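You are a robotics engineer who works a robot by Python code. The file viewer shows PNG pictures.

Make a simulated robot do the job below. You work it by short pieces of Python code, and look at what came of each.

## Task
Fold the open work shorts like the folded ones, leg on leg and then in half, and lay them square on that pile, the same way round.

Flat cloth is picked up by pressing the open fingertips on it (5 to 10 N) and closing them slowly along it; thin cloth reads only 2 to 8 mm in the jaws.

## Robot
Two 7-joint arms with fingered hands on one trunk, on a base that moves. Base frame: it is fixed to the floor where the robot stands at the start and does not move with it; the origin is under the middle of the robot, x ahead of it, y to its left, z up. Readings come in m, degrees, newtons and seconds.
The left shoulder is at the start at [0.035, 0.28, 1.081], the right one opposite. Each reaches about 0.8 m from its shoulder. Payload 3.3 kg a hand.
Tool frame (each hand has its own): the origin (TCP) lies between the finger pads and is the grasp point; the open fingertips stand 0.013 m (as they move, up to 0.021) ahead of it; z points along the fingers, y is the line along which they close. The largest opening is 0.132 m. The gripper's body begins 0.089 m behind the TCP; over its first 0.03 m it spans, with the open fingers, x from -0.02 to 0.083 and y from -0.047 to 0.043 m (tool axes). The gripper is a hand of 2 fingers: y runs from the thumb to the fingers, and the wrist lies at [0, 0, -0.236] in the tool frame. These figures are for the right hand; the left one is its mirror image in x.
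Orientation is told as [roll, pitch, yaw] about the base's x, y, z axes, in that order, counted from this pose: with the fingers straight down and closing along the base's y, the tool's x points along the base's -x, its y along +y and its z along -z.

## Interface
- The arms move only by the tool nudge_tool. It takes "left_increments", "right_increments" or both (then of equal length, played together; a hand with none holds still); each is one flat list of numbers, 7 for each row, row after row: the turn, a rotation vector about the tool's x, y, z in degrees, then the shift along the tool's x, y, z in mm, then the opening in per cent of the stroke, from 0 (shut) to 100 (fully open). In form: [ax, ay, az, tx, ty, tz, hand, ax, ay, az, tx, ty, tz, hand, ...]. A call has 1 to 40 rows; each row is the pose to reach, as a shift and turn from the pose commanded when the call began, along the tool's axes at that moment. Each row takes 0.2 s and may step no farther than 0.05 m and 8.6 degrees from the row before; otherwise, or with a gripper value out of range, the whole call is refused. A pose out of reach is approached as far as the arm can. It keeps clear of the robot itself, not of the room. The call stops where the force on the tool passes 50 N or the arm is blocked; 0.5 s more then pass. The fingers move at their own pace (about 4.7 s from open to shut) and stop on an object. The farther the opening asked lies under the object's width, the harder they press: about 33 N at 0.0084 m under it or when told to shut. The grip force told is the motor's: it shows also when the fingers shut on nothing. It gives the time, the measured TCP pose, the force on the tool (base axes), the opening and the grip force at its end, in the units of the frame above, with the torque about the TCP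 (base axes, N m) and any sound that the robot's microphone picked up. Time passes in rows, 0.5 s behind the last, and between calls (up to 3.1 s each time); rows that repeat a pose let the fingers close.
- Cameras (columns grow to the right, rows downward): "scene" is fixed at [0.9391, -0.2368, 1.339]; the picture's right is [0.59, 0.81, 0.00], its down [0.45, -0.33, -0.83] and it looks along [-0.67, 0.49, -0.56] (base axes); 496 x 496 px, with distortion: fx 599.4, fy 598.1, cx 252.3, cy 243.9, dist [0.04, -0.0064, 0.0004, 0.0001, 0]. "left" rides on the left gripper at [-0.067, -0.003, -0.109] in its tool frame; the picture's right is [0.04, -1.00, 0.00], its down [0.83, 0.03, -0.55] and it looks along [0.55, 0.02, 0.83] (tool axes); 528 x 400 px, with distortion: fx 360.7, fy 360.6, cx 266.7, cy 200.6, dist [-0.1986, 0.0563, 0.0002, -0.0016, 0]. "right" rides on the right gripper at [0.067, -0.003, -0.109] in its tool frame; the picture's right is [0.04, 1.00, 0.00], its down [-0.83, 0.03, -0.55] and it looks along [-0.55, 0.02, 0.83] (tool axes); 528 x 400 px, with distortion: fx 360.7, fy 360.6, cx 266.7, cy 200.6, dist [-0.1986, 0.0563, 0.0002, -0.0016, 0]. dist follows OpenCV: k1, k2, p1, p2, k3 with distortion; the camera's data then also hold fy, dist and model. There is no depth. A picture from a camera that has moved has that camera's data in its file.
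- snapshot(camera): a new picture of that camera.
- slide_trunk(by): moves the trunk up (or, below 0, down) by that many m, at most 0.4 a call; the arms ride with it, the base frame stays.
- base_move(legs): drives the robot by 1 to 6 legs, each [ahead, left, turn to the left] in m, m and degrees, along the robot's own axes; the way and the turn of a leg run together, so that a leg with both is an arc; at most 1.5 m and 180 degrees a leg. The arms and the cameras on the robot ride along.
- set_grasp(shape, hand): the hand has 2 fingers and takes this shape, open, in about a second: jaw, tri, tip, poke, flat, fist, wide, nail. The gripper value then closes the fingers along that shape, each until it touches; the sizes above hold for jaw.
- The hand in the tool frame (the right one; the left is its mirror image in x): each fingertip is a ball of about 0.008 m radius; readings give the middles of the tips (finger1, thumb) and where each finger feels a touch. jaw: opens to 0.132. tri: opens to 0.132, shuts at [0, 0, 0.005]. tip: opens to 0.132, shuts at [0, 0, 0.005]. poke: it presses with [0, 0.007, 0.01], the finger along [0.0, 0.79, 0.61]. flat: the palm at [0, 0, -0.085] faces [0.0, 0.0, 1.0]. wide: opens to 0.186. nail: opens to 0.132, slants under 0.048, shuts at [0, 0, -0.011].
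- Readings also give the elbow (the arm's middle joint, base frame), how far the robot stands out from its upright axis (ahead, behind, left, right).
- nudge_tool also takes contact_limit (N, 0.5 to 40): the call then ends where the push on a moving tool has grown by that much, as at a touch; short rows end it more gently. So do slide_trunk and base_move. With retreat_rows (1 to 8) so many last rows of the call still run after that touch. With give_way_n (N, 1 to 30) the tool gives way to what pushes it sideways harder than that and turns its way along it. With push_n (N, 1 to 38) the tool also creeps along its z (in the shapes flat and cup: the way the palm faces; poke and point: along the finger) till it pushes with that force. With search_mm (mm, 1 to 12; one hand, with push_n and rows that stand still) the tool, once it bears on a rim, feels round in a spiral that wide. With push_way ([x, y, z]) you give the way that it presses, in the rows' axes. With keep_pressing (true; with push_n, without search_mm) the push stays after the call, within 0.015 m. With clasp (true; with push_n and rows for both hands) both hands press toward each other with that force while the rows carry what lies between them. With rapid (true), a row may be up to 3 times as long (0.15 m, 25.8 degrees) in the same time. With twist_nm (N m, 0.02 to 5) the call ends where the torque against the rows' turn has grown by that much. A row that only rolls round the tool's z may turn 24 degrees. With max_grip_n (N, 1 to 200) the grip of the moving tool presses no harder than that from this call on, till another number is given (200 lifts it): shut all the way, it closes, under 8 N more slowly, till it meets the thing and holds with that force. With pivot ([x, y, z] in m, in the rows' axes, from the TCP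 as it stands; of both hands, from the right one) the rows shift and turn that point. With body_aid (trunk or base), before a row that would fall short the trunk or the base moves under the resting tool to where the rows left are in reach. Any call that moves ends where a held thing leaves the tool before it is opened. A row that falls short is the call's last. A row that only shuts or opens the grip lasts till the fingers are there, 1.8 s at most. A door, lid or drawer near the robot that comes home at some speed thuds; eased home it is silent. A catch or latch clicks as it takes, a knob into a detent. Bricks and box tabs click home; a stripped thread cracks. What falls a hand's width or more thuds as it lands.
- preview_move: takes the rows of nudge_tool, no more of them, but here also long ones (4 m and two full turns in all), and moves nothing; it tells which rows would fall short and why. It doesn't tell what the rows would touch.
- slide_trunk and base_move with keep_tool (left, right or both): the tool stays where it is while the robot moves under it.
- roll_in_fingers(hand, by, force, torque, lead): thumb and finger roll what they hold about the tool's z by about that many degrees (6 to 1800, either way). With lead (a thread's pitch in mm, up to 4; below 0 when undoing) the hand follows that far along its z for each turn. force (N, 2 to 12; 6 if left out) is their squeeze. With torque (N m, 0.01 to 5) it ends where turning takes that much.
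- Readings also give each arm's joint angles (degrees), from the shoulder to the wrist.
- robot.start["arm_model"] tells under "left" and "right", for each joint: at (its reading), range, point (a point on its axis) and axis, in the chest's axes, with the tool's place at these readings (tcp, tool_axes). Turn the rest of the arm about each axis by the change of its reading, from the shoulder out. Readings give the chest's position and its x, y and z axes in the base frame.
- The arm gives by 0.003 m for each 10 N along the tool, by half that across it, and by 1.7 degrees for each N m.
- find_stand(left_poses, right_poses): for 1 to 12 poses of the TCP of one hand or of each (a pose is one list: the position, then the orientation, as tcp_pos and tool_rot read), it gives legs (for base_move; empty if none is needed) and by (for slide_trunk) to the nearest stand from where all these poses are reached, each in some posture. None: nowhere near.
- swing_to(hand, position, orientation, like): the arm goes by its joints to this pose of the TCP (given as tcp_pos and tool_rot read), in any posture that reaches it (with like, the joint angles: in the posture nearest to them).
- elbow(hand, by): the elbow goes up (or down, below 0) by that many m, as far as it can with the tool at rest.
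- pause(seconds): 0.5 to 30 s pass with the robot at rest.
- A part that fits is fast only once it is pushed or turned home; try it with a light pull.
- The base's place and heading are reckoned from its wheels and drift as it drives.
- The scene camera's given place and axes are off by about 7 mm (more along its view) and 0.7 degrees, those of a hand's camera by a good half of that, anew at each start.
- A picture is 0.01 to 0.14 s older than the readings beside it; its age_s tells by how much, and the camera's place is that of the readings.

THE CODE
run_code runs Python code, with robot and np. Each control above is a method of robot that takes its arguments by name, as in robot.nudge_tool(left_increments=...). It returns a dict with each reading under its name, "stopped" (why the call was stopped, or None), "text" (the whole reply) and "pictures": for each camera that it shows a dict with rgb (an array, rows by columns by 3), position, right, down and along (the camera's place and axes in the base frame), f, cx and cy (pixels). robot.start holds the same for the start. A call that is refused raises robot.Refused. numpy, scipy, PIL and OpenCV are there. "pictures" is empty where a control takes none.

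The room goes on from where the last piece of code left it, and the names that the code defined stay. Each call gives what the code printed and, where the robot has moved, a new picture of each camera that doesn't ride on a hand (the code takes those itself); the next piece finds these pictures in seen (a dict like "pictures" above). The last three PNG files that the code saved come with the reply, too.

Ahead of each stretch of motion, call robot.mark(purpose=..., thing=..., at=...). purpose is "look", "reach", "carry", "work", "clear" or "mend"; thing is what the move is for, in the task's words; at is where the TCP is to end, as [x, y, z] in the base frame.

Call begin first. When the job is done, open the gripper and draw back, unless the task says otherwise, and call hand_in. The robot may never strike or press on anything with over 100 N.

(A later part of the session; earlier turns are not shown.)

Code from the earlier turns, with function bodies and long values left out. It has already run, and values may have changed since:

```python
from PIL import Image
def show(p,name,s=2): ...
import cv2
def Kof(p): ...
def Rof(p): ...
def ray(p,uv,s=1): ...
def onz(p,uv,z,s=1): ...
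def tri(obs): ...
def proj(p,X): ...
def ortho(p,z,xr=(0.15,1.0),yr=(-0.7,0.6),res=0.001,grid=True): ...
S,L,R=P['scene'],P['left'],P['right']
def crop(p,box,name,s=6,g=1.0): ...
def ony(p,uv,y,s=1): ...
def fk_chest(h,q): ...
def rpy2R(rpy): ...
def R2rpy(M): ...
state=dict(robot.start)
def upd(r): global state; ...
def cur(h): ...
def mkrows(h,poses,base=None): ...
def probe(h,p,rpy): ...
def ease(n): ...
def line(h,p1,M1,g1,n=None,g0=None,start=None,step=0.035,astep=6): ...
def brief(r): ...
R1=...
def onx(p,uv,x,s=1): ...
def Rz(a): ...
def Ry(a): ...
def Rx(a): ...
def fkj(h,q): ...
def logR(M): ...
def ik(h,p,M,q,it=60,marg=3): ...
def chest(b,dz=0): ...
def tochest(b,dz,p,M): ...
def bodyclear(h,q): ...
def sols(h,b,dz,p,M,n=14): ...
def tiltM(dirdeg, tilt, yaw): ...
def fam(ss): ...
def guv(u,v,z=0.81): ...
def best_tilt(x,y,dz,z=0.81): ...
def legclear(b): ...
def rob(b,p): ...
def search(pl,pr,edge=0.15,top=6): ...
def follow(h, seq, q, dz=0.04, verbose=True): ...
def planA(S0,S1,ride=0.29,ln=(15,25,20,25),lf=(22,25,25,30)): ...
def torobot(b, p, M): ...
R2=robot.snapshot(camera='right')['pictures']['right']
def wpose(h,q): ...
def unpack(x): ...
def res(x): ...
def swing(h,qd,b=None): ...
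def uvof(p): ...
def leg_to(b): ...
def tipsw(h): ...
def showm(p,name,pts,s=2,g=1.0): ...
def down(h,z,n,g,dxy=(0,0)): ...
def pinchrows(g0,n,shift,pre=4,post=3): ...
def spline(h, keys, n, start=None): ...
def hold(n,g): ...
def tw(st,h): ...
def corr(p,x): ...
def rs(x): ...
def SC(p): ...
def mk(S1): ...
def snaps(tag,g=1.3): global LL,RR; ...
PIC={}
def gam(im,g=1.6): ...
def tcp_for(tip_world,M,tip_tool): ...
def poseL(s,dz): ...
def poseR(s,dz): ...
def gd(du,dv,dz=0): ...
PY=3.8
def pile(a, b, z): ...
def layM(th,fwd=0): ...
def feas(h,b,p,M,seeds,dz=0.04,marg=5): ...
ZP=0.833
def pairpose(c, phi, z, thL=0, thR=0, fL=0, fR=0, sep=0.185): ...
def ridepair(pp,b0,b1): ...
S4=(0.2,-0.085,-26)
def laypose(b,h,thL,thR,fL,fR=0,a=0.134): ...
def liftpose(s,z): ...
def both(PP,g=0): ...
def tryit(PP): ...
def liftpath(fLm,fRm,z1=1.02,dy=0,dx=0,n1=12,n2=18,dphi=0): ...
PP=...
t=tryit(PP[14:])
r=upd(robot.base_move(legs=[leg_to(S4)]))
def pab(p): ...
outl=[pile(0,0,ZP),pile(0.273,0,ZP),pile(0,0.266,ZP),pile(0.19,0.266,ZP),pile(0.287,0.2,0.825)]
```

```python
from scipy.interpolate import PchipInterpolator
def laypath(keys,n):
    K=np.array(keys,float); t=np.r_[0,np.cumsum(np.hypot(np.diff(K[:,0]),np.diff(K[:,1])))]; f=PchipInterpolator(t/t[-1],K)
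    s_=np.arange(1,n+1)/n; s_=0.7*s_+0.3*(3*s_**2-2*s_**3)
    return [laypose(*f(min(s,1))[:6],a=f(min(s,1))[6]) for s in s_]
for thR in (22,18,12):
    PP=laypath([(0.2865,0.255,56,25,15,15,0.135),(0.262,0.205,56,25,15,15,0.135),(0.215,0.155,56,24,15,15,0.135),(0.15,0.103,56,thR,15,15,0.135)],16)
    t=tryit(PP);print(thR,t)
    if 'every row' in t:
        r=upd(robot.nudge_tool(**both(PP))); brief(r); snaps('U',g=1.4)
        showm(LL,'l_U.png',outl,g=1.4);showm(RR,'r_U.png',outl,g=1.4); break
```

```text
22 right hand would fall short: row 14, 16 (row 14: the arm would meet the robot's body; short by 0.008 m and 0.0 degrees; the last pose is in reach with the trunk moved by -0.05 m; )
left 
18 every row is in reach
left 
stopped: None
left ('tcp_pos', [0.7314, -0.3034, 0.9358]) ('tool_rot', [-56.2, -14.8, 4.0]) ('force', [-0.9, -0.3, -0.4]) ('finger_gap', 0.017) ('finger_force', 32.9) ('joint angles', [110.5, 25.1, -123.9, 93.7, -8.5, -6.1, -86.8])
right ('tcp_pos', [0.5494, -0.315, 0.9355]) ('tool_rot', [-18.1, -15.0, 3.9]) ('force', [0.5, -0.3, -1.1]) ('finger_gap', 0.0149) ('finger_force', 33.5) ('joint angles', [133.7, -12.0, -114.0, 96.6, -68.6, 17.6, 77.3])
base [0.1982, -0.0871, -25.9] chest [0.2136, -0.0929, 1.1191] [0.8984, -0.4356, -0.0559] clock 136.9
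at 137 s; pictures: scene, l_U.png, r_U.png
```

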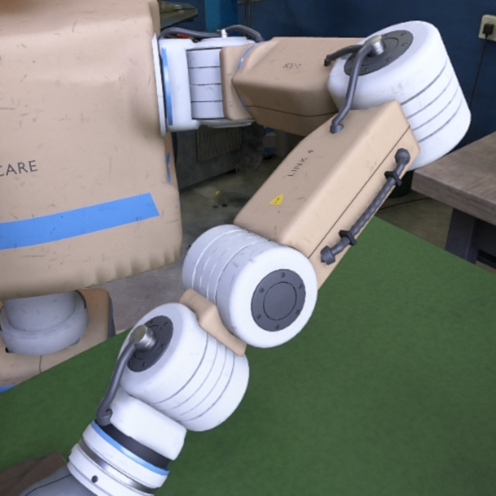

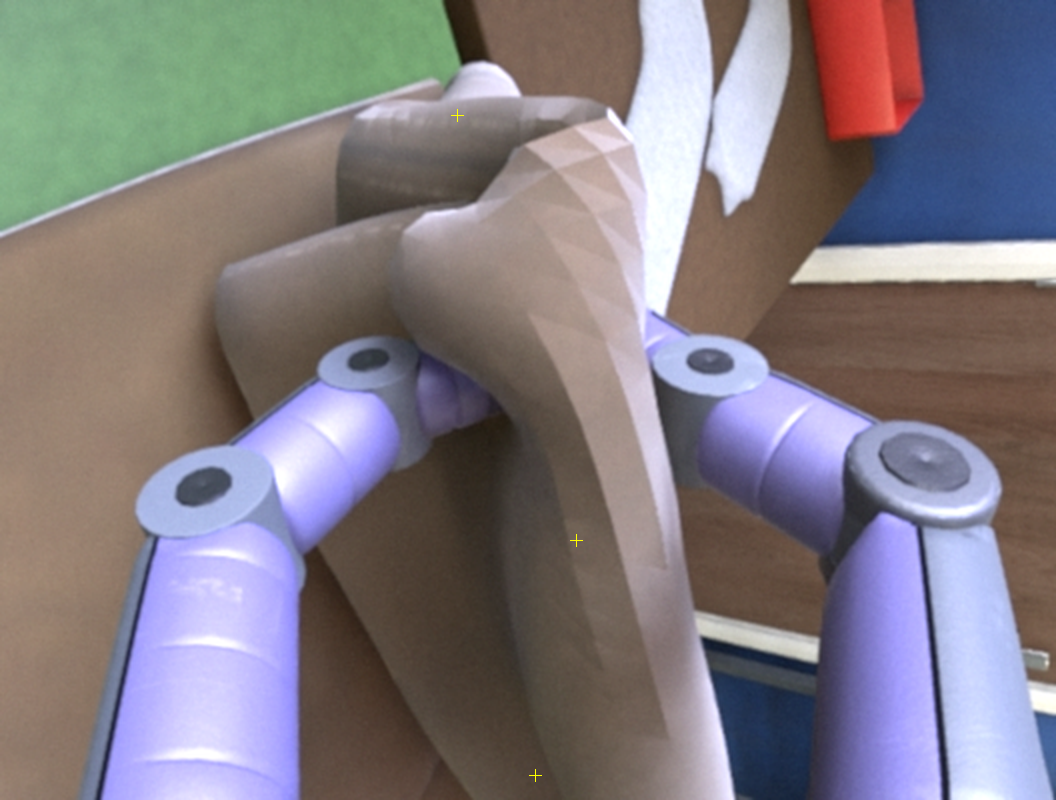

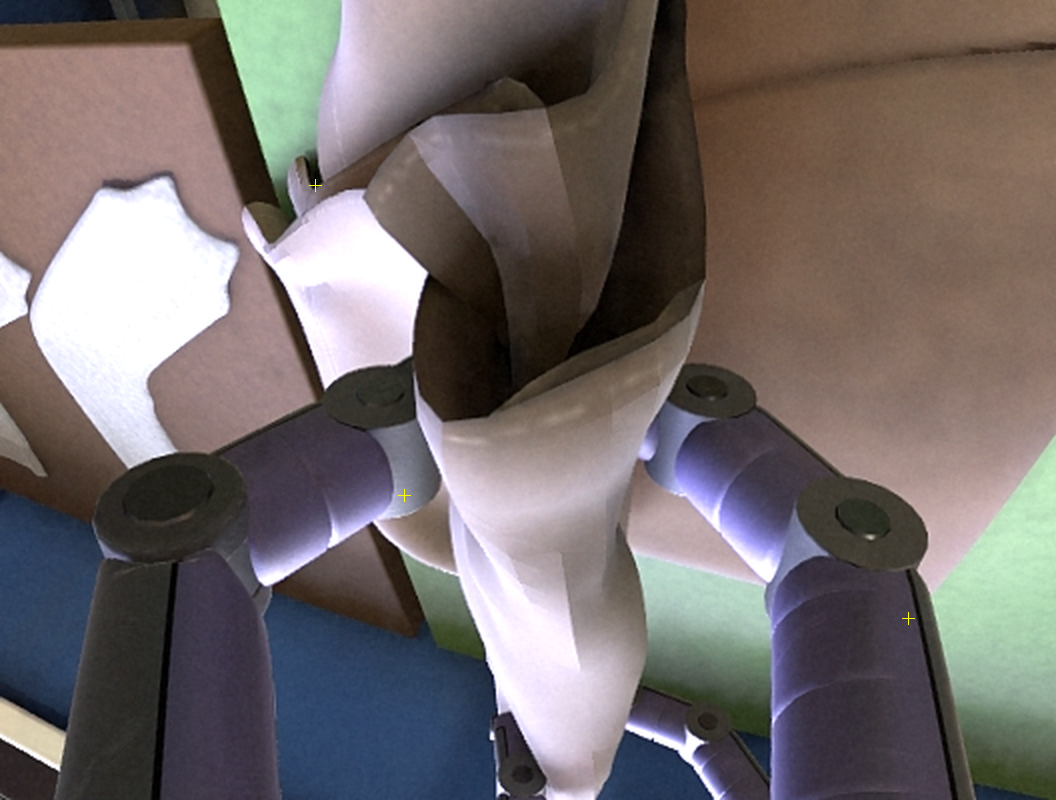

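```python
r=upd(robot.base_move(legs=[leg_to((0.197,0.03,-16.5))],keep_tool='both')); brief(r); print(pab(cur('left')[0]),pab(cur('right')[0]))
for thR,bend in [(38,0.04),(34,0.04),(30,0.04),(26,0.04),(22,0.04)]:
    PP=laypath([(0.15,0.103,56,18,15,15,0.135),(0.095,0.062,57,(18+thR)/2+2,13,14,0.135),(bend,0.034,58,thR,10,12,0.135)],12)
    print(thR,tryit(PP))
```

```text
stopped: None
left ('tcp_pos', [0.7325, -0.3039, 0.9355]) ('tool_rot', [-56.4, -15.1, 4.3]) ('force', [-1.3, -0.3, -0.2]) ('finger_gap', 0.017) ('finger_force', 33.6) ('joint angles', [100.0, -10.3, -118.6, 47.1, -12.0, 12.2, -86.0])
right ('tcp_pos', [0.55, -0.3161, 0.9355]) ('tool_rot', [-18.1, -15.0, 4.2]) ('force', [0.5, -0.3, -1.0]) ('finger_gap', 0.0149) ('finger_force', 32.6) ('joint angles', [136.0, 12.9, -123.7, 114.3, -67.4, 10.2, 74.5])
base [0.2016, 0.0168, -17.4] chest [0.2138, 0.012, 1.1197] [0.9537, -0.2956, -0.0559] clock 139.8
[0.043 0.15 ] [0.225 0.15 ]
38 right hand would fall short: row 8, 9, 10, 11, 12 (row 8: the arm would meet the robot's body; short by 0.011 m and 2.0 degrees; the last pose is in reach with the trunk moved by 0.2 m; )
left 
34 right hand would fall short: row 8, 9, 10, 11, 12 (row 8: the arm would meet the robot's body; short by 0.004 m and 1.0 degrees; the last pose is in reach with the trunk moved by 0.2 m; )
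left 
30 right hand would fall short: row 11, 12 (row 11: the arm would meet the robot's body; short by 0.009 m and 1.0 degrees; the last pose is in reach with the trunk moved by -0.15 m; )
left 
26 every row is in reach
left 
22 every row is in reach
left
at 140 s; pictures: scene
```

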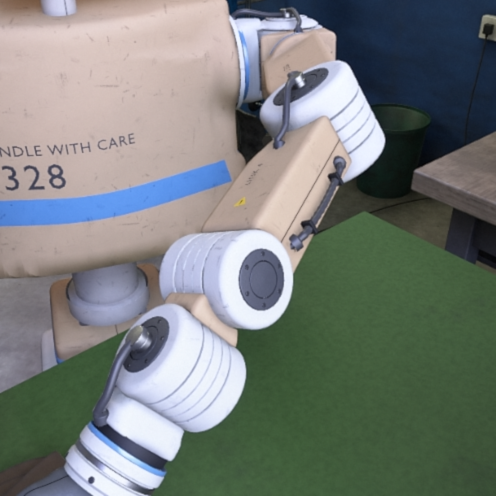

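```python
LU,RU=PIC['U']
for nm,p_,uv,z in [('top wb corner',RU,(243,212),0.855),('bot wb corner',RU,(295,160),0.845),('wb mid',RU,(322,390),0.85),('wb fold end',LU,(490,63),0.85),('wb fold end',LU,(518,95),0.85),('hem outer',RU,(320,130),0.84),('hem outer',RU,(342,0),0.84)]:
    print(nm,pab(onz(p_,uv,z,2)))
for thR in (32,29,26):
    PP=laypath([(0.15,0.103,56,18,15,15,0.134),(0.105,0.072,56,(18+thR)/2+1,13,14,0.1345),(0.065,0.055,56,thR,11,13,0.135)],10)
    t=tryit(PP);print(thR,t)
    if 'every row' in t:
        r=upd(robot.nudge_tool(**both(PP))); brief(r); snaps('V',g=1.3)
        showm(LL,'l_V.png',outl,g=1.3);showm(RR,'r_V.png',outl,g=1.3); break
```

```text
top wb corner [0.191 0.282]
bot wb corner [0.207 0.262]
wb mid [0.097 0.279]
wb fold end [-0.014  0.271]
wb fold end [-0.001  0.282]
hem outer [0.216 0.253]
hem outer [0.258 0.235]
32 right hand would fall short: row 9, 10 (row 9: the arm would meet the robot's body; short by 0.008 m and 1.0 degrees; the last pose is in reach with the trunk moved by -0.1 m; )
left 
29 every row is in reach
left 
stopped: None
left ('tcp_pos', [0.726, -0.2161, 0.8887]) ('tool_rot', [-55.8, -11.2, 3.8]) ('force', [-1.0, -0.8, -0.6]) ('finger_gap', 0.017) ('finger_force', 33.3) ('joint angles', [99.1, 8.1, -119.9, 72.0, -7.3, 4.3, -89.3])
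right ('tcp_pos', [0.5436, -0.2287, 0.8887]) ('tool_rot', [-29.0, -12.8, 3.8]) ('force', [0.8, -1.0, -1.0]) ('finger_gap', 0.0149) ('finger_force', 33.5) ('joint angles', [125.3, -13.3, -118.1, 102.7, -79.3, 11.7, 89.6])
base [0.2016, 0.0166, -17.4] chest [0.2142, 0.0133, 1.1202] [0.9536, -0.2958, -0.0557] clock 143.2
at 144 s; pictures: scene, l_V.png, r_V.png
```

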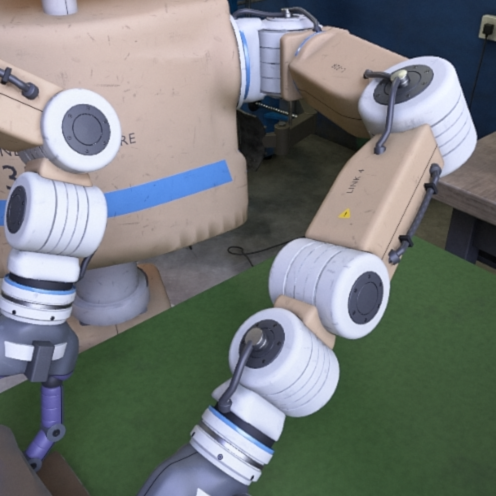

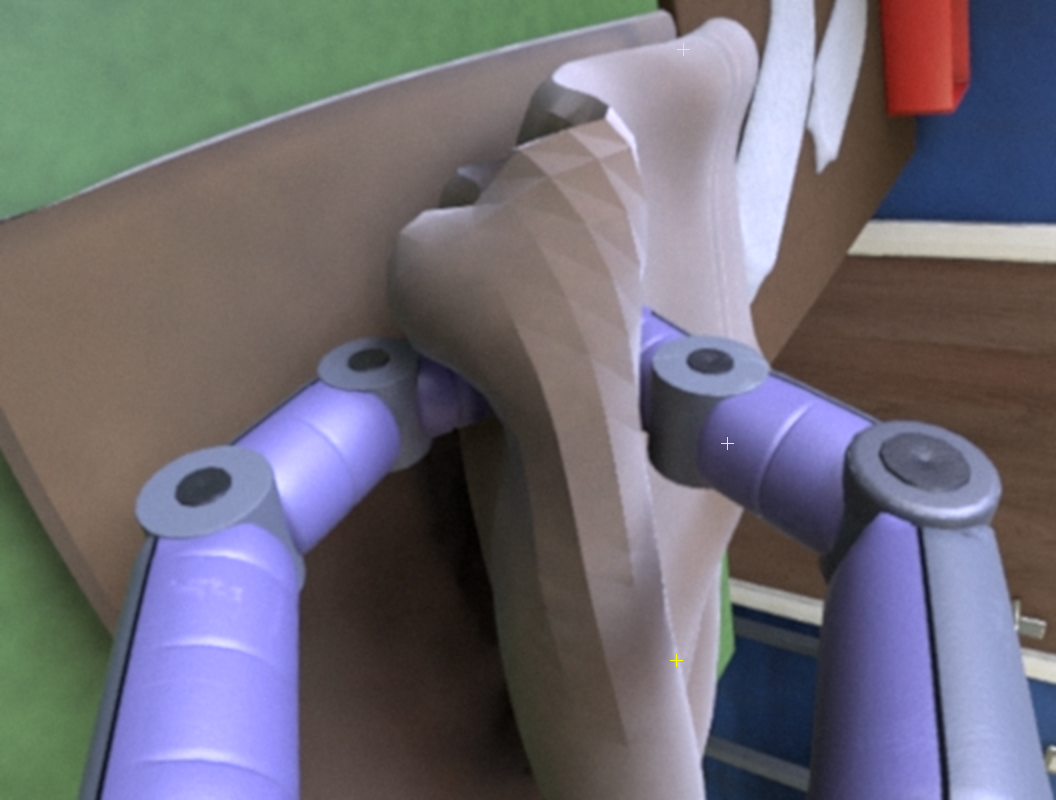

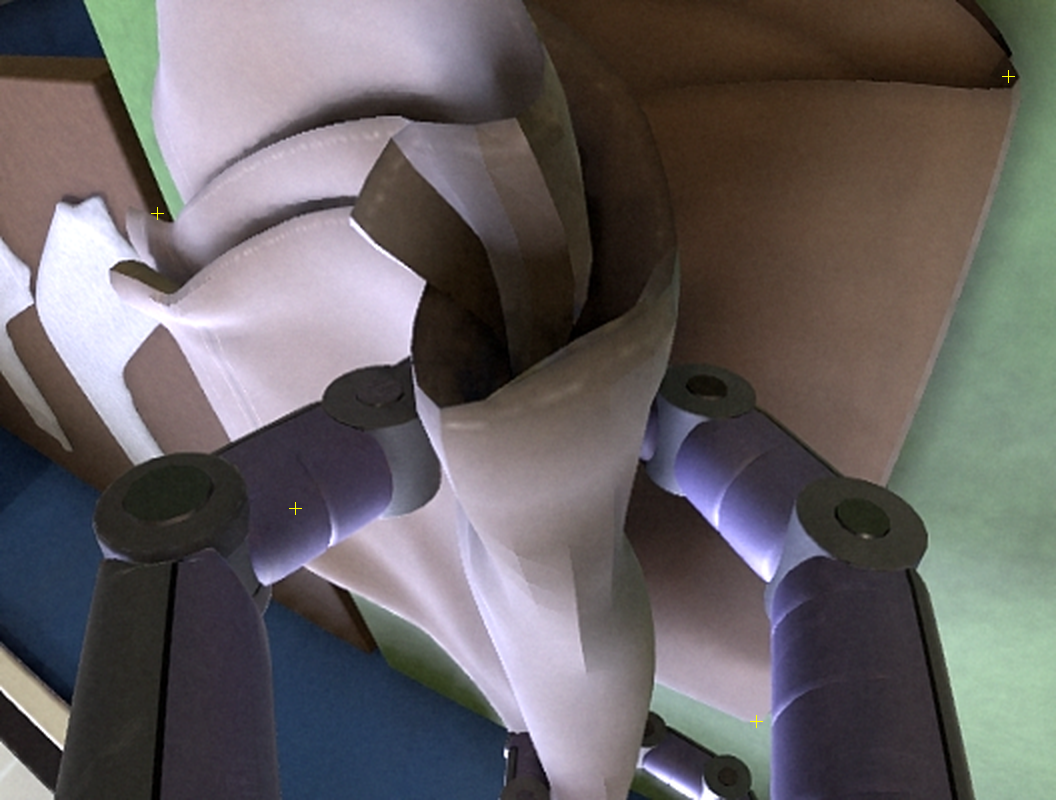

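```python
LV,RV=PIC['V'];LT,RT=PIC['T'];LR,RR_=PIC['R']
def T_(n,ob):
    X,e=tri([ray(p,uv,2) for p,uv in ob]);print(n,X.round(4),pab(X),np.round(e,4));return X
T_('far-left',[(R,(373,734)),(R1,(661,628)),(R2,(686,346)),(PIC['I'][1],(336,44)),(PIC['L'][1],(422,118)),(LR,(711,668))])
T_('far-left, right cam',[(R,(373,734)),(R1,(661,628)),(R2,(686,346)),(PIC['I'][1],(336,44)),(PIC['L'][1],(422,118))])
T_('far-right',[(R1,(279,629)),(R2,(158,159)),(RT,(766,372)),(LU,(437,82)),(LV,(668,14))])
T_('far-right, right cam',[(R1,(279,629)),(R2,(158,159)),(RT,(766,372))])
T_('near-left',[(R,(301,488)),(R1,(703,250)),(RV,(1017,86))])
T_('wb near',[(R1,(206,407)),(RT,(820,79))])
T_('top wb corner',[(RU,(243,212)),(RV,(110,270))])
T_('bot wb corner',[(RU,(298,158)),(RV,(130,210))])
T_('wb fold end',[(LU,(490,63)),(LV,(730,18))])
for uv in [(0,220),(250,125),(500,45),(660,13)]: print('far edge by left cam',[pab(onz(LV,uv,z,2)) for z in (0.826,0.833)])
for uv in [(0,405),(110,630)]: print('left edge by left cam',[pab(onz(LV,uv,z,2)) for z in (0.82,0.826,0.833)])
for uv in [(560,68),(660,45),(720,18)]: print('bundle far edge',[pab(onz(LV,uv,z,2)) for z in (0.845,0.86)])
```

```text
far-left [ 0.7697 -0.1506  0.8263] [-0.005 -0.   ] [0.0051 0.0021 0.0025 0.0019 0.0004 0.0037]
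far-left, right cam [ 0.7665 -0.1518  0.83  ] [-0.001  0.001] [0.0038 0.002  0.0011 0.0011 0.0019]
far-right [ 0.7944 -0.4184  0.8241] [-0.012  0.269] [0.0041 0.0028 0.0055 0.0019 0.0043]
far-right, right cam [ 0.7766 -0.4141  0.8372] [0.006 0.263] [0.0016 0.0014 0.0028]
near-left [ 0.4929 -0.1685  0.8316] [ 0.273 -0.001] [0.0013 0.0006 0.0019]
wb near [ 0.5976 -0.4283  0.8276] [0.185 0.266] [0.0019 0.0019]
top wb corner [ 0.6063 -0.4494  0.8503] [0.178 0.287] [0.0078 0.0078]
bot wb corner [ 0.5794 -0.4249  0.8446] [0.203 0.261] [0.004 0.004]
wb fold end [ 0.7938 -0.4112  0.8569] [-0.011  0.262] [0.0023 0.0023]
far edge by left cam [array([-0.007,  0.011]), array([-0.007,  0.009])]
far edge by left cam [array([-0.009,  0.065]), array([-0.009,  0.06 ])]
far edge by left cam [array([-0.014,  0.155]), array([-0.013,  0.145])]
far edge by left cam [array([-0.016,  0.264]), array([-0.015,  0.25 ])]
left edge by left cam [array([ 0.023, -0.001]), array([ 0.021, -0.002]), array([ 0.02 , -0.004])]
left edge by left cam [array([ 0.074, -0.005]), array([ 0.07 , -0.006]), array([ 0.066, -0.007])]
bundle far edge [array([-0.004,  0.155]), array([-0.005,  0.132])]
bundle far edge [array([-0.004,  0.22 ]), array([-0.005,  0.189])]
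bundle far edge [array([-0.01 ,  0.281]), array([-0.01 ,  0.242])]
at 144 s; pictures: none, as the robot has not moved
```

```python
qR=np.radians(state['right_joint angles']);qL=np.radians(state['left_joint angles'])
print(bodyclear('right',qR),bodyclear('right',np.radians([133.7,-12.0,-114.0,96.6,-68.6,17.6,77.3])))
def ok(h,b,p,M,q0):
    q,e=ik(h,*tochest(b,0.04,p,M),q0,it=80,marg=2); return e<1e-3 and np.degrees(q[1])>-13.5, np.degrees(q).round(0)
for b in [(0.195,0.06,-15),(0.195,0.09,-16),(0.195,0.09,-12),(0.195,0.11,-17),(0.195,0.13,-20),(0.19,0.12,-5),(0.19,0.12,5),(0.19,0.12,15)]:
    near=[th for th in (30,35,40,45,50,55) if ok('right',b,*laypose(0.052,0.056,0,th,0,13)[1],qR)[0]]
    far=[(th,f) for th in (56,64) for f in (11,20) if ok('left',b,*laypose(0.052,0.056,th,0,f)[0],qL)[0]]
    farnow=ok('left',b,*cur('left'),qL)
    print(b,round(legclear(b),3),near,far,farnow)
```

```text
0.02649603126417248 0.028367098467265137
(0.195, 0.06, -15) 0.124 [30, 35] [(56, 11), (56, 20), (64, 11), (64, 20)] (np.True_, array([  95.,   -6., -119.,   50.,   -9.,   14.,  -89.]))
(0.195, 0.09, -16) 0.095 [30, 35] [(56, 11), (56, 20), (64, 11), (64, 20)] (np.True_, array([  92.,  -13., -120.,   38.,  -10.,   18.,  -88.]))
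(0.195, 0.09, -12) 0.092 [30, 35, 40] [(64, 20)] (np.False_, array([  89.,  -21., -122.,   26.,   -9.,   24.,  -89.]))
(0.195, 0.11, -17) 0.077 [30, 35, 40] [(56, 20), (64, 11), (64, 20)] (np.False_, array([  90.,  -18., -121.,   27.,  -10.,   22.,  -88.]))
(0.195, 0.13, -20) 0.06 [30, 35, 40] [(56, 11), (56, 20), (64, 11), (64, 20)] (np.False_, array([  90.,  -18., -121.,   26.,  -11.,   21.,  -87.]))
(0.19, 0.12, -5) 0.051 [30, 35, 40, 45, 50] [] (np.False_, array([  88.,  -21., -117.,   38.,   -8.,   18.,  -93.]))
(0.19, 0.12, 5) 0.025 [30, 35, 40, 45, 50, 55] [] (np.False_, array([  78.,  -21.,  -90.,   43.,  -25.,   10., -123.]))
(0.19, 0.12, 15) -0.008 [50, 55] [] (np.False_, array([  73.,  -21.,  -85.,   52.,  -27.,    6., -131.]))
at 144 s; pictures: none, as the robot has not moved
```

```python
for thR in (28,26,24,22):
    PP=laypath([(0.063,0.056,56,29,11,13,0.134),(0.053,0.054,56,thR,11,13,0.131)],3)
    t=tryit(PP);print(thR,t)
    if 'every row' in t: break
def release(h,p,M,rise=0.015,g=62,n=10,out=0.085):
    t=np.radians(PY);left=np.array([-np.sin(t),np.cos(t),0]);k=[]
    for i in range(1,n+1):
        s=i/n;k.append((p+np.array([0,0,rise*s]),M,float(12+(g-12)*s)))
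    k+=[k[-1]]*2
    return k,k[-1][0],left
pL_,ML2=PP[-1][0]
k,pe,left=release('left',pL_,ML2)
k+=spline('left',[(pe+left*0.06+[0,0,0.002],ML2,62),(pe+left*0.11+[-0.005,0,0.02],ML2,62),(np.array([0.68,0.03,0.99]),layM(30,8),62)],13,start=(pe,ML2))
a_l=[(*a[0],0) for a in PP]+k; a_r=[(*a[1],0) for a in PP]+[(*PP[-1][1],0)]*len(k)
lr=mkrows('left',a_l);rr=mkrows('right',a_r)
pv=robot.preview_move(left_increments=lr,right_increments=rr);print(pv['text'][:500])
if 'every row' in pv['text']:
    robot.mark(purpose='clear',thing='far end of the fold (left hand lets go)',at=[0.68,0.03,0.99])
    r=upd(robot.nudge_tool(left_increments=lr,right_increments=rr)); brief(r); snaps('W',g=1.3)
    showm(LL,'l_W.png',outl,g=1.3);showm(RR,'r_W.png',outl,g=1.3)
```

```text
28 every row is in reach
left 
every row is in reach
left fingertips at the last pose, as now bent (base frame): [[0.68, 0.037, 0.984], [0.68, 0.017, 0.993]]
right fingertips at the last pose, as now bent (base frame): [[0.548, -0.212, 0.881], [0.547, -0.231, 0.889]]
stopped: None
left ('tcp_pos', [0.6805, 0.0304, 0.9892]) ('tool_rot', [-30.2, -7.8, 3.8]) ('force', [-0.3, 0.0, 0.1]) ('finger_gap', 0.0794) ('finger_force', 0.0) ('joint angles', [136.4, 36.7, -122.9, 110.3, -41.7, 19.4, -79.4])
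right ('tcp_pos', [0.5471, -0.2182, 0.8864]) ('tool_rot', [-28.2, -13.2, 3.8]) ('force', [0.9, -0.9, -1.0]) ('finger_gap', 0.0149) ('finger_force', 32.7) ('joint angles', [123.9, -13.8, -116.7, 100.9, -80.5, 10.9, 89.1])
base [0.2016, 0.0166, -17.4] chest [0.2139, 0.0144, 1.1199] [0.9536, -0.2959, -0.0553] clock 151.0
at 151 s; pictures: scene, l_W.png, r_W.png
```

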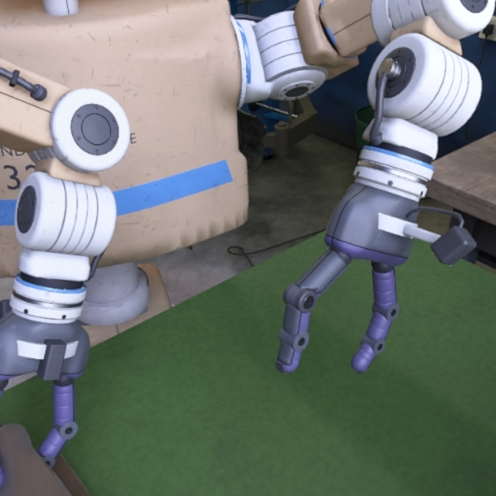

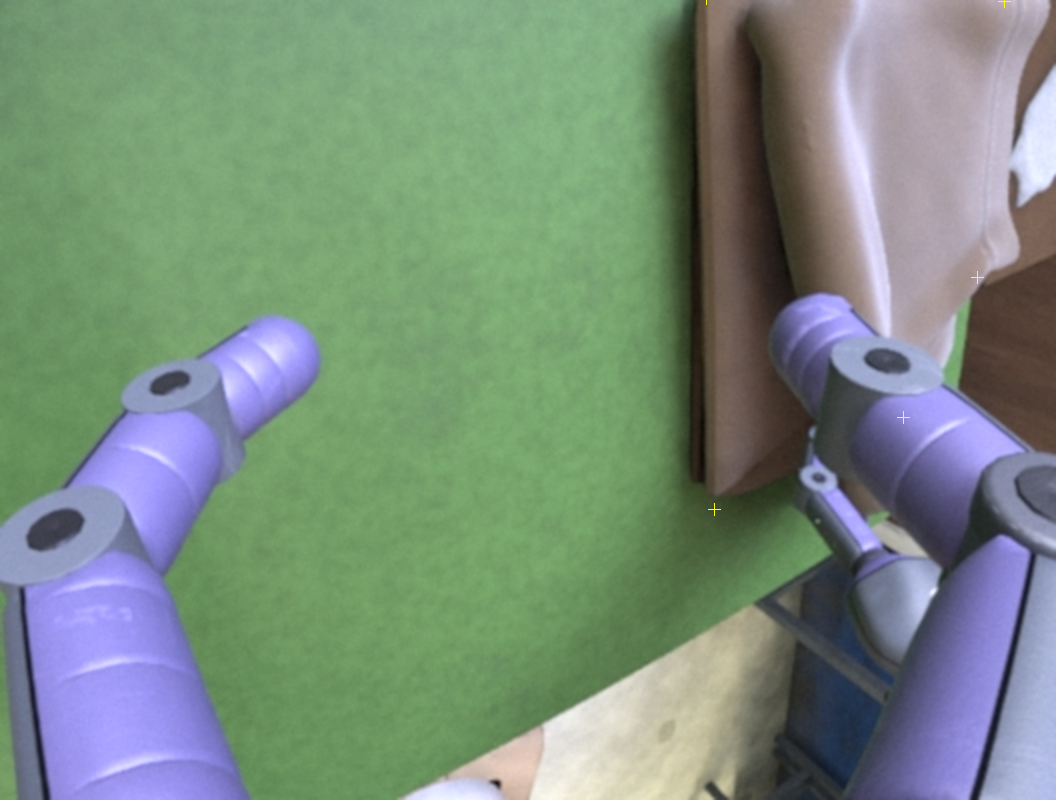

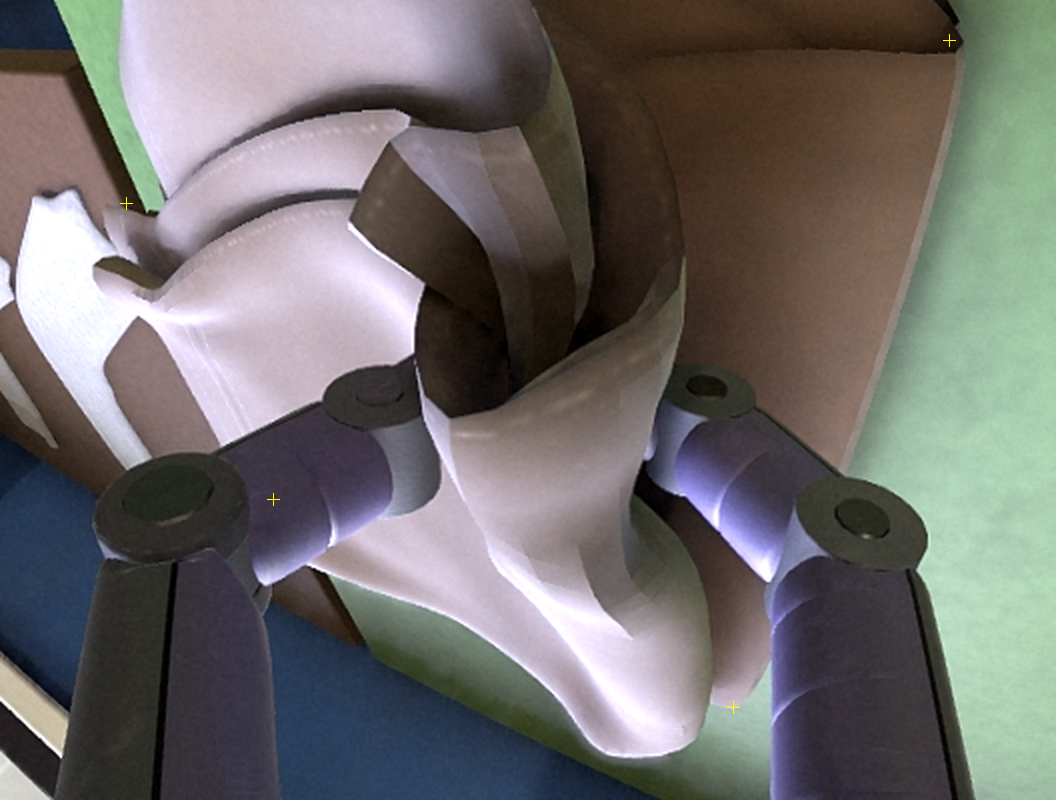

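```python
robot.mark(purpose='carry',thing='near end of the fold down onto the pile',at=[float(v) for v in pile(0.222,0.046,0.883)])
r=upd(robot.base_move(legs=[leg_to((0.188,0.115,-4))],keep_tool='right')); brief(r); print(pab(cur('right')[0]))
for th in (58,55,52,48,44):
    tg=laypose(0.045,0.050,0,th,0,10,a=0.131)[1]
    a_r=spline('right',[(*tg,0)],7)
    k,pe,left=release('right',*tg)
    k+=spline('right',[(pe+left*0.06+[0,0,0.002],layM(th-6,10),62),(pe+left*0.10+[0,0,0.025],layM(th-20,8),62),(np.array([0.52,-0.11,0.99]),layM(5,3),62)],13,start=(pe,tg[1]))
    pv=robot.preview_move(right_increments=mkrows('right',a_r+k));print(th,pv['text'][:300])
    if 'every row' in pv['text']: break
```

```text
stopped: None
left ('tcp_pos', [0.6501, 0.2424, 0.9887]) ('tool_rot', [-30.2, -7.8, 17.6]) ('force', [-0.2, -0.3, 0.1]) ('finger_gap', 0.0794) ('finger_force', 0.1) ('joint angles', [136.4, 36.7, -122.9, 110.3, -41.7, 19.4, -79.3])
right ('tcp_pos', [0.55, -0.2159, 0.8863]) ('tool_rot', [-28.1, -13.1, 4.4]) ('force', [0.9, -0.9, -0.9]) ('finger_gap', 0.0149) ('finger_force', 33.0) ('joint angles', [126.7, 16.5, -125.5, 125.6, -81.4, 2.3, 94.8])
base [0.1849, 0.1193, -3.0] chest [0.2012, 0.1156, 1.1189] [0.9967, -0.0597, -0.0556] clock 153.7
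[0.219 0.051]
58 right hand would fall short: row 7, 8, 9, 10, 11, 12, 13, 14, 15, 16, 17, 18, 19, 20, 21, 22, 23, 24 (row 7: the arm would meet the robot's body; short by 0.001 m and 5.0 degrees; another posture of the arm reaches the last pose; with body_aid the robot looks for a place from which the rows are in r
55 right hand would fall short: row 7, 8, 9, 10, 11, 12, 13, 14, 15, 16, 17, 18, 19, 20, 21, 22, 23, 24 (row 7: the arm would meet the robot's body; short by 0.001 m and 3.0 degrees; another posture of the arm reaches the last pose; with body_aid the robot looks for a place from which the rows are in r
52 right hand would fall short: row 20, 21, 22, 23 (row 20: the arm would meet the robot's body; short by 0.009 m and 1.0 degrees; another posture of the arm reaches the last pose; with body_aid the robot looks for a place from which the rows are in reach)
right fingertips at the last pose, as now bent
48 every row is in reach
right fingertips at the last pose, as now bent (base frame): [[0.519, -0.101, 0.987], [0.521, -0.122, 0.989]]
at 154 s; pictures: scene
```

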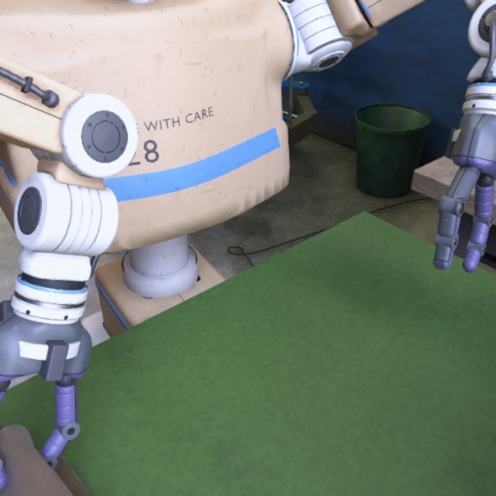

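```python
tg=laypose(0.044,0.049,0,50,0,10,a=0.131)[1]
rr=mkrows('right',spline('right',[(*tg,0)],7))
pv=robot.preview_move(right_increments=rr);print(pv['text'][:200])
if 'every row' in pv['text']:
    r=upd(robot.nudge_tool(right_increments=rr)); brief(r); snaps('X',g=1.3)
    showm(RR,'r_X.png',outl,g=1.3); showm(LL,'l_X.png',outl,g=1.3)
```

```text
every row is in reach
right fingertips at the last pose, as now bent (base frame): [[0.547, -0.205, 0.874], [0.545, -0.219, 0.89]]
stopped: None
left ('tcp_pos', [0.6501, 0.2429, 0.9886]) ('tool_rot', [-30.2, -7.8, 17.6]) ('force', [-0.2, -0.1, 0.3]) ('finger_gap', 0.0794) ('finger_force', 0.1) ('joint angles', [136.3, 36.7, -122.9, 110.4, -41.7, 19.3, -79.3])
right ('tcp_pos', [0.5461, -0.2095, 0.8819]) ('tool_rot', [-49.9, -10.2, 3.7]) ('force', [1.5, -1.7, -1.1]) ('finger_gap', 0.0147) ('finger_force', 33.3) ('joint angles', [123.4, -13.7, -139.8, 111.4, -80.2, 15.8, 102.1])
base [0.185, 0.1192, -3.0] chest [0.2013, 0.1164, 1.1198] [0.9967, -0.0601, -0.0553] clock 155.6
at 156 s; pictures: scene, r_X.png, l_X.png
```

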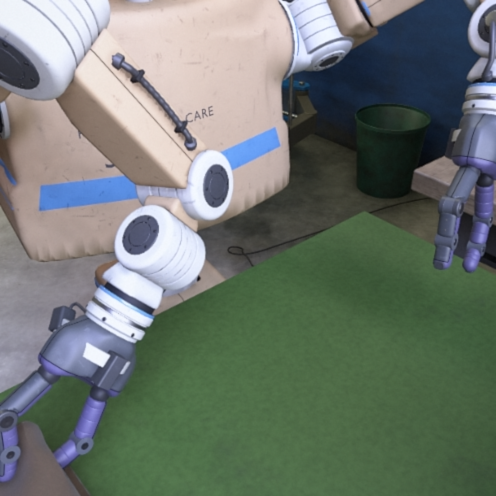

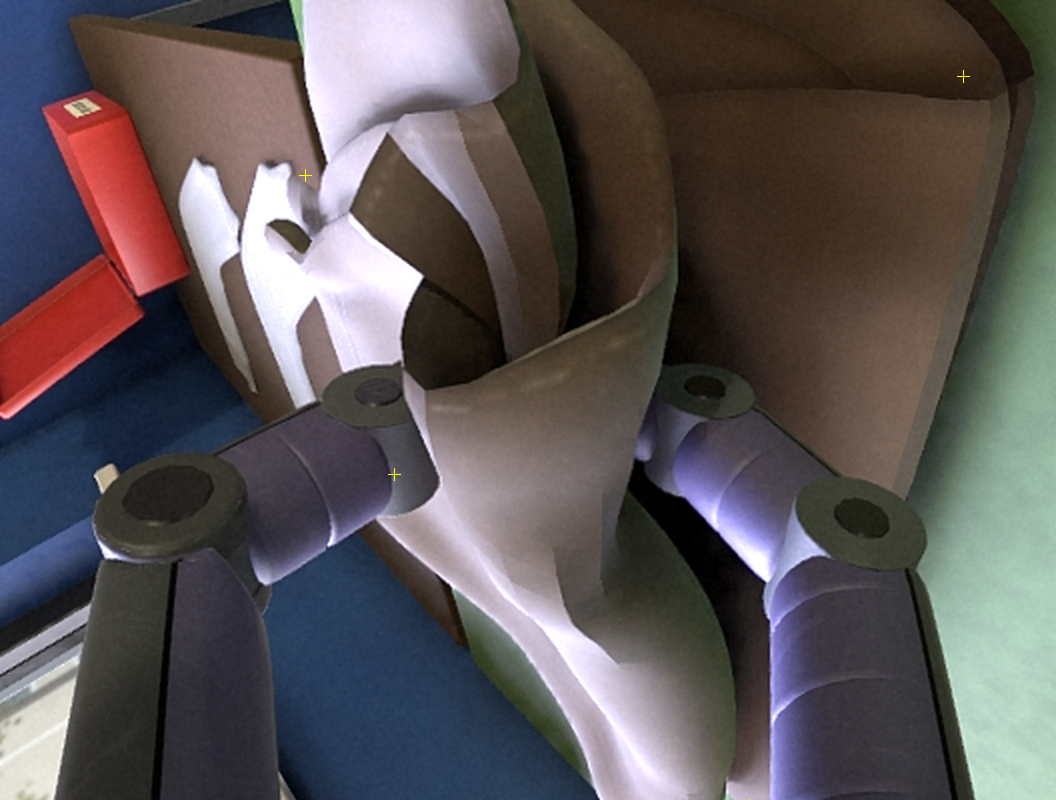

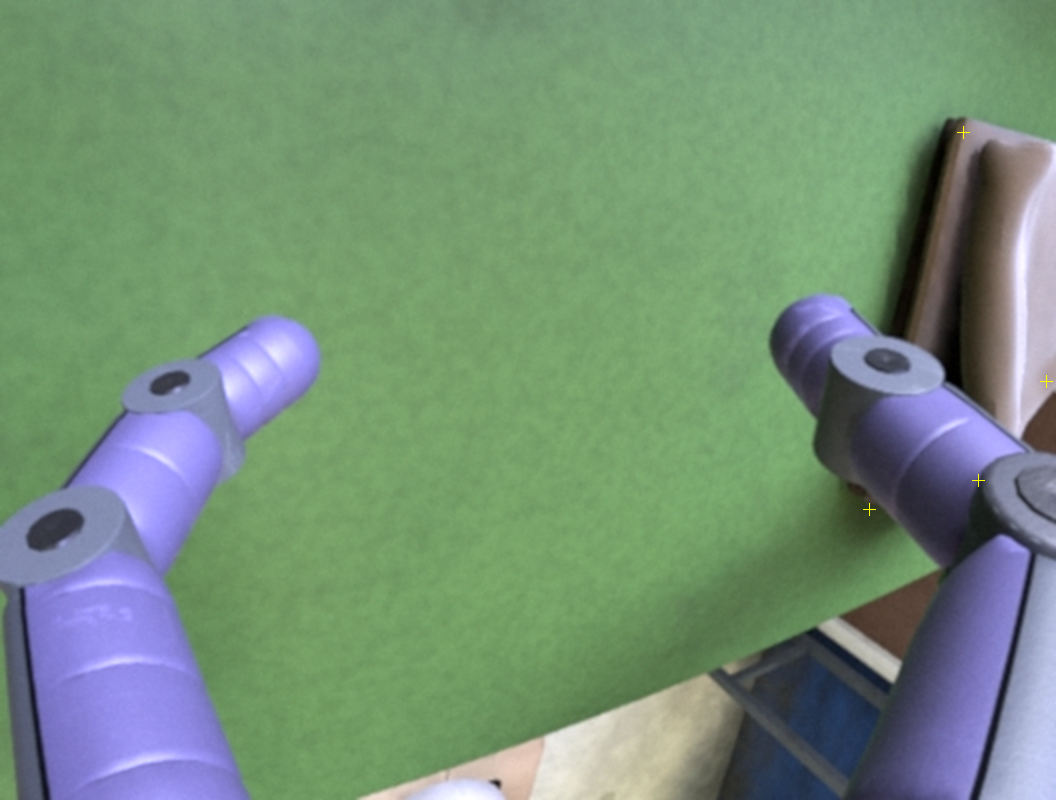

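```python
p,M=cur('right')
for th2 in (48,46,44):
    M2=layM(th2,10); t=np.radians(PY);left=np.array([-np.sin(t),np.cos(t),0])
    k0=[(p+left*0.003,layM((50+th2)/2,10),0),(p+left*0.007,M2,0)]
    k,pe,left=release('right',k0[-1][0],M2)
    k+=spline('right',[(pe+left*0.055+[0,0,0.002],layM(th2-8,10),64),(pe+left*0.09+[0,0,0.03],layM(th2-22,8),75),(np.array([0.50,-0.14,0.99]),layM(8,3),100),(np.array([0.45,-0.235,1.05]),layM(0,0),100)],19,start=(pe,M2))
    rr=mkrows('right',k0+k)
    pv=robot.preview_move(right_increments=rr);print(th2,pv['text'][:300])
    if 'every row' in pv['text']:
        robot.mark(purpose='clear',thing='near end of the fold (right hand lets go)',at=[0.45,-0.235,1.05])
        r=upd(robot.nudge_tool(right_increments=rr)); brief(r); snaps('Y',g=1.2)
        showm(RR,'r_Y.png',outl,g=1.3); showm(LL,'l_Y.png',outl,g=1.3); break
```

```text
48 every row is in reach
right fingertips at the last pose, as now bent (base frame): [[0.45, -0.227, 1.048], [0.451, -0.247, 1.047]]
stopped: None
left ('tcp_pos', [0.6499, 0.2416, 0.989]) ('tool_rot', [-30.1, -7.8, 17.6]) ('force', [-0.3, -0.2, 0.2]) ('finger_gap', 0.0794) ('finger_force', 0.0) ('joint angles', [136.2, 36.6, -122.9, 110.2, -41.6, 19.4, -79.4])
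right ('tcp_pos', [0.4498, -0.2356, 1.0503]) ('tool_rot', [0.0, 0.1, 3.8]) ('force', [0.1, 0.2, 0.1]) ('finger_gap', 0.1317) ('finger_force', 0.0) ('joint angles', [165.3, 45.1, -127.4, 122.3, -84.6, 49.1, 55.5])
base [0.185, 0.1192, -3.0] chest [0.2001, 0.1149, 1.1197] [0.9967, -0.0601, -0.0544] clock 163.2
at 163 s; pictures: scene, r_Y.png, l_Y.png
```

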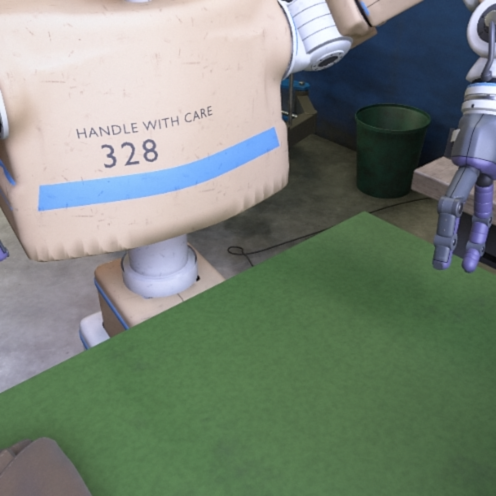

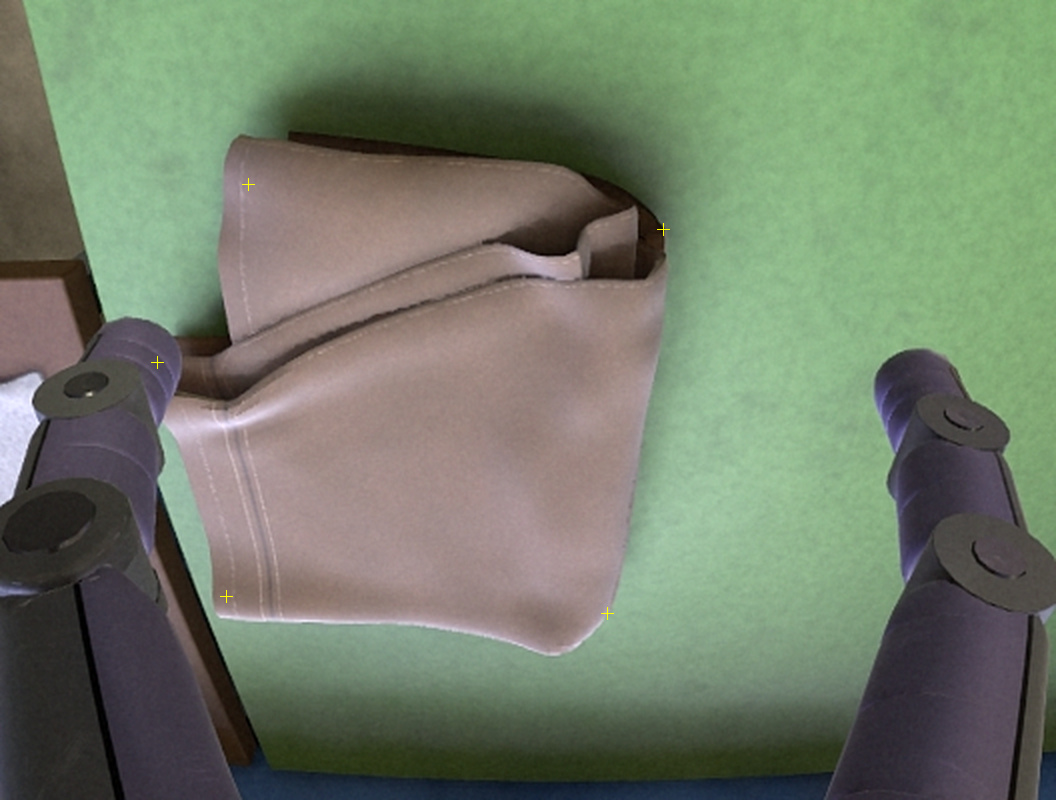

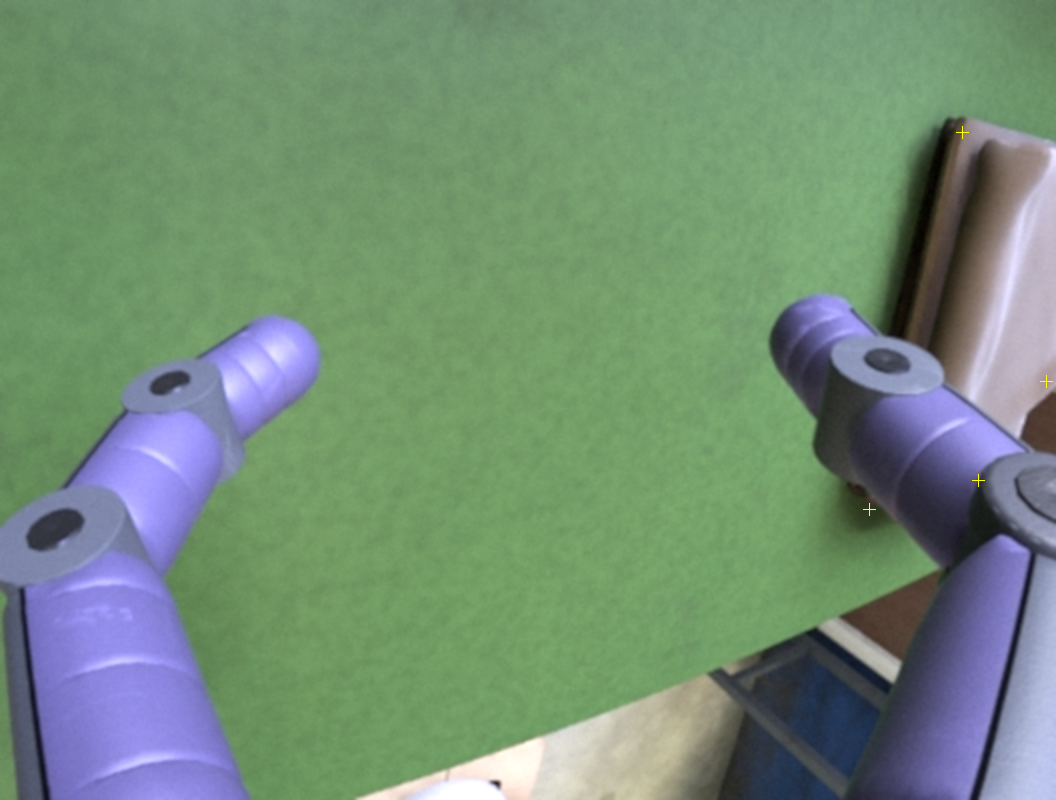

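```python
LY,RY=PIC['Y'];Sy=seen['scene']
def outline_on(im,pts,xr,yr,res,col):
    P_=np.array([[(yr[1]-p[1])/res,(xr[1]-p[0])/res] for p in pts]).round().astype(np.int32); cv2.polylines(im,[P_],True,col,1); return im
po=[onz(R1,uv,z,2) for uv,z in [((661,628),.83),((703,250),.83),((620,240),.825),((288,229),.825),((316,372),.825),((206,407),.83),((279,629),.83)]]
kw=dict(xr=(0.42,0.86),yr=(-0.5,-0.1),res=0.0007)
ims=[outline_on(gam(ortho(p_,z,**kw),1.3),po,kw['xr'],kw['yr'],kw['res'],(255,0,0)) for p_,z in [(R1,0.83),(RY,0.85)]]
Image.fromarray(np.hstack(ims)).save('cmp.png')
crop(LY,(420,40,528,260),'c1.png',5,1.4)
crop(Sy,(0,410,120,496),'c2.png',9,2.0)
```

```text
at 163 s; pictures: cmp.png, c1.png, c2.png
```

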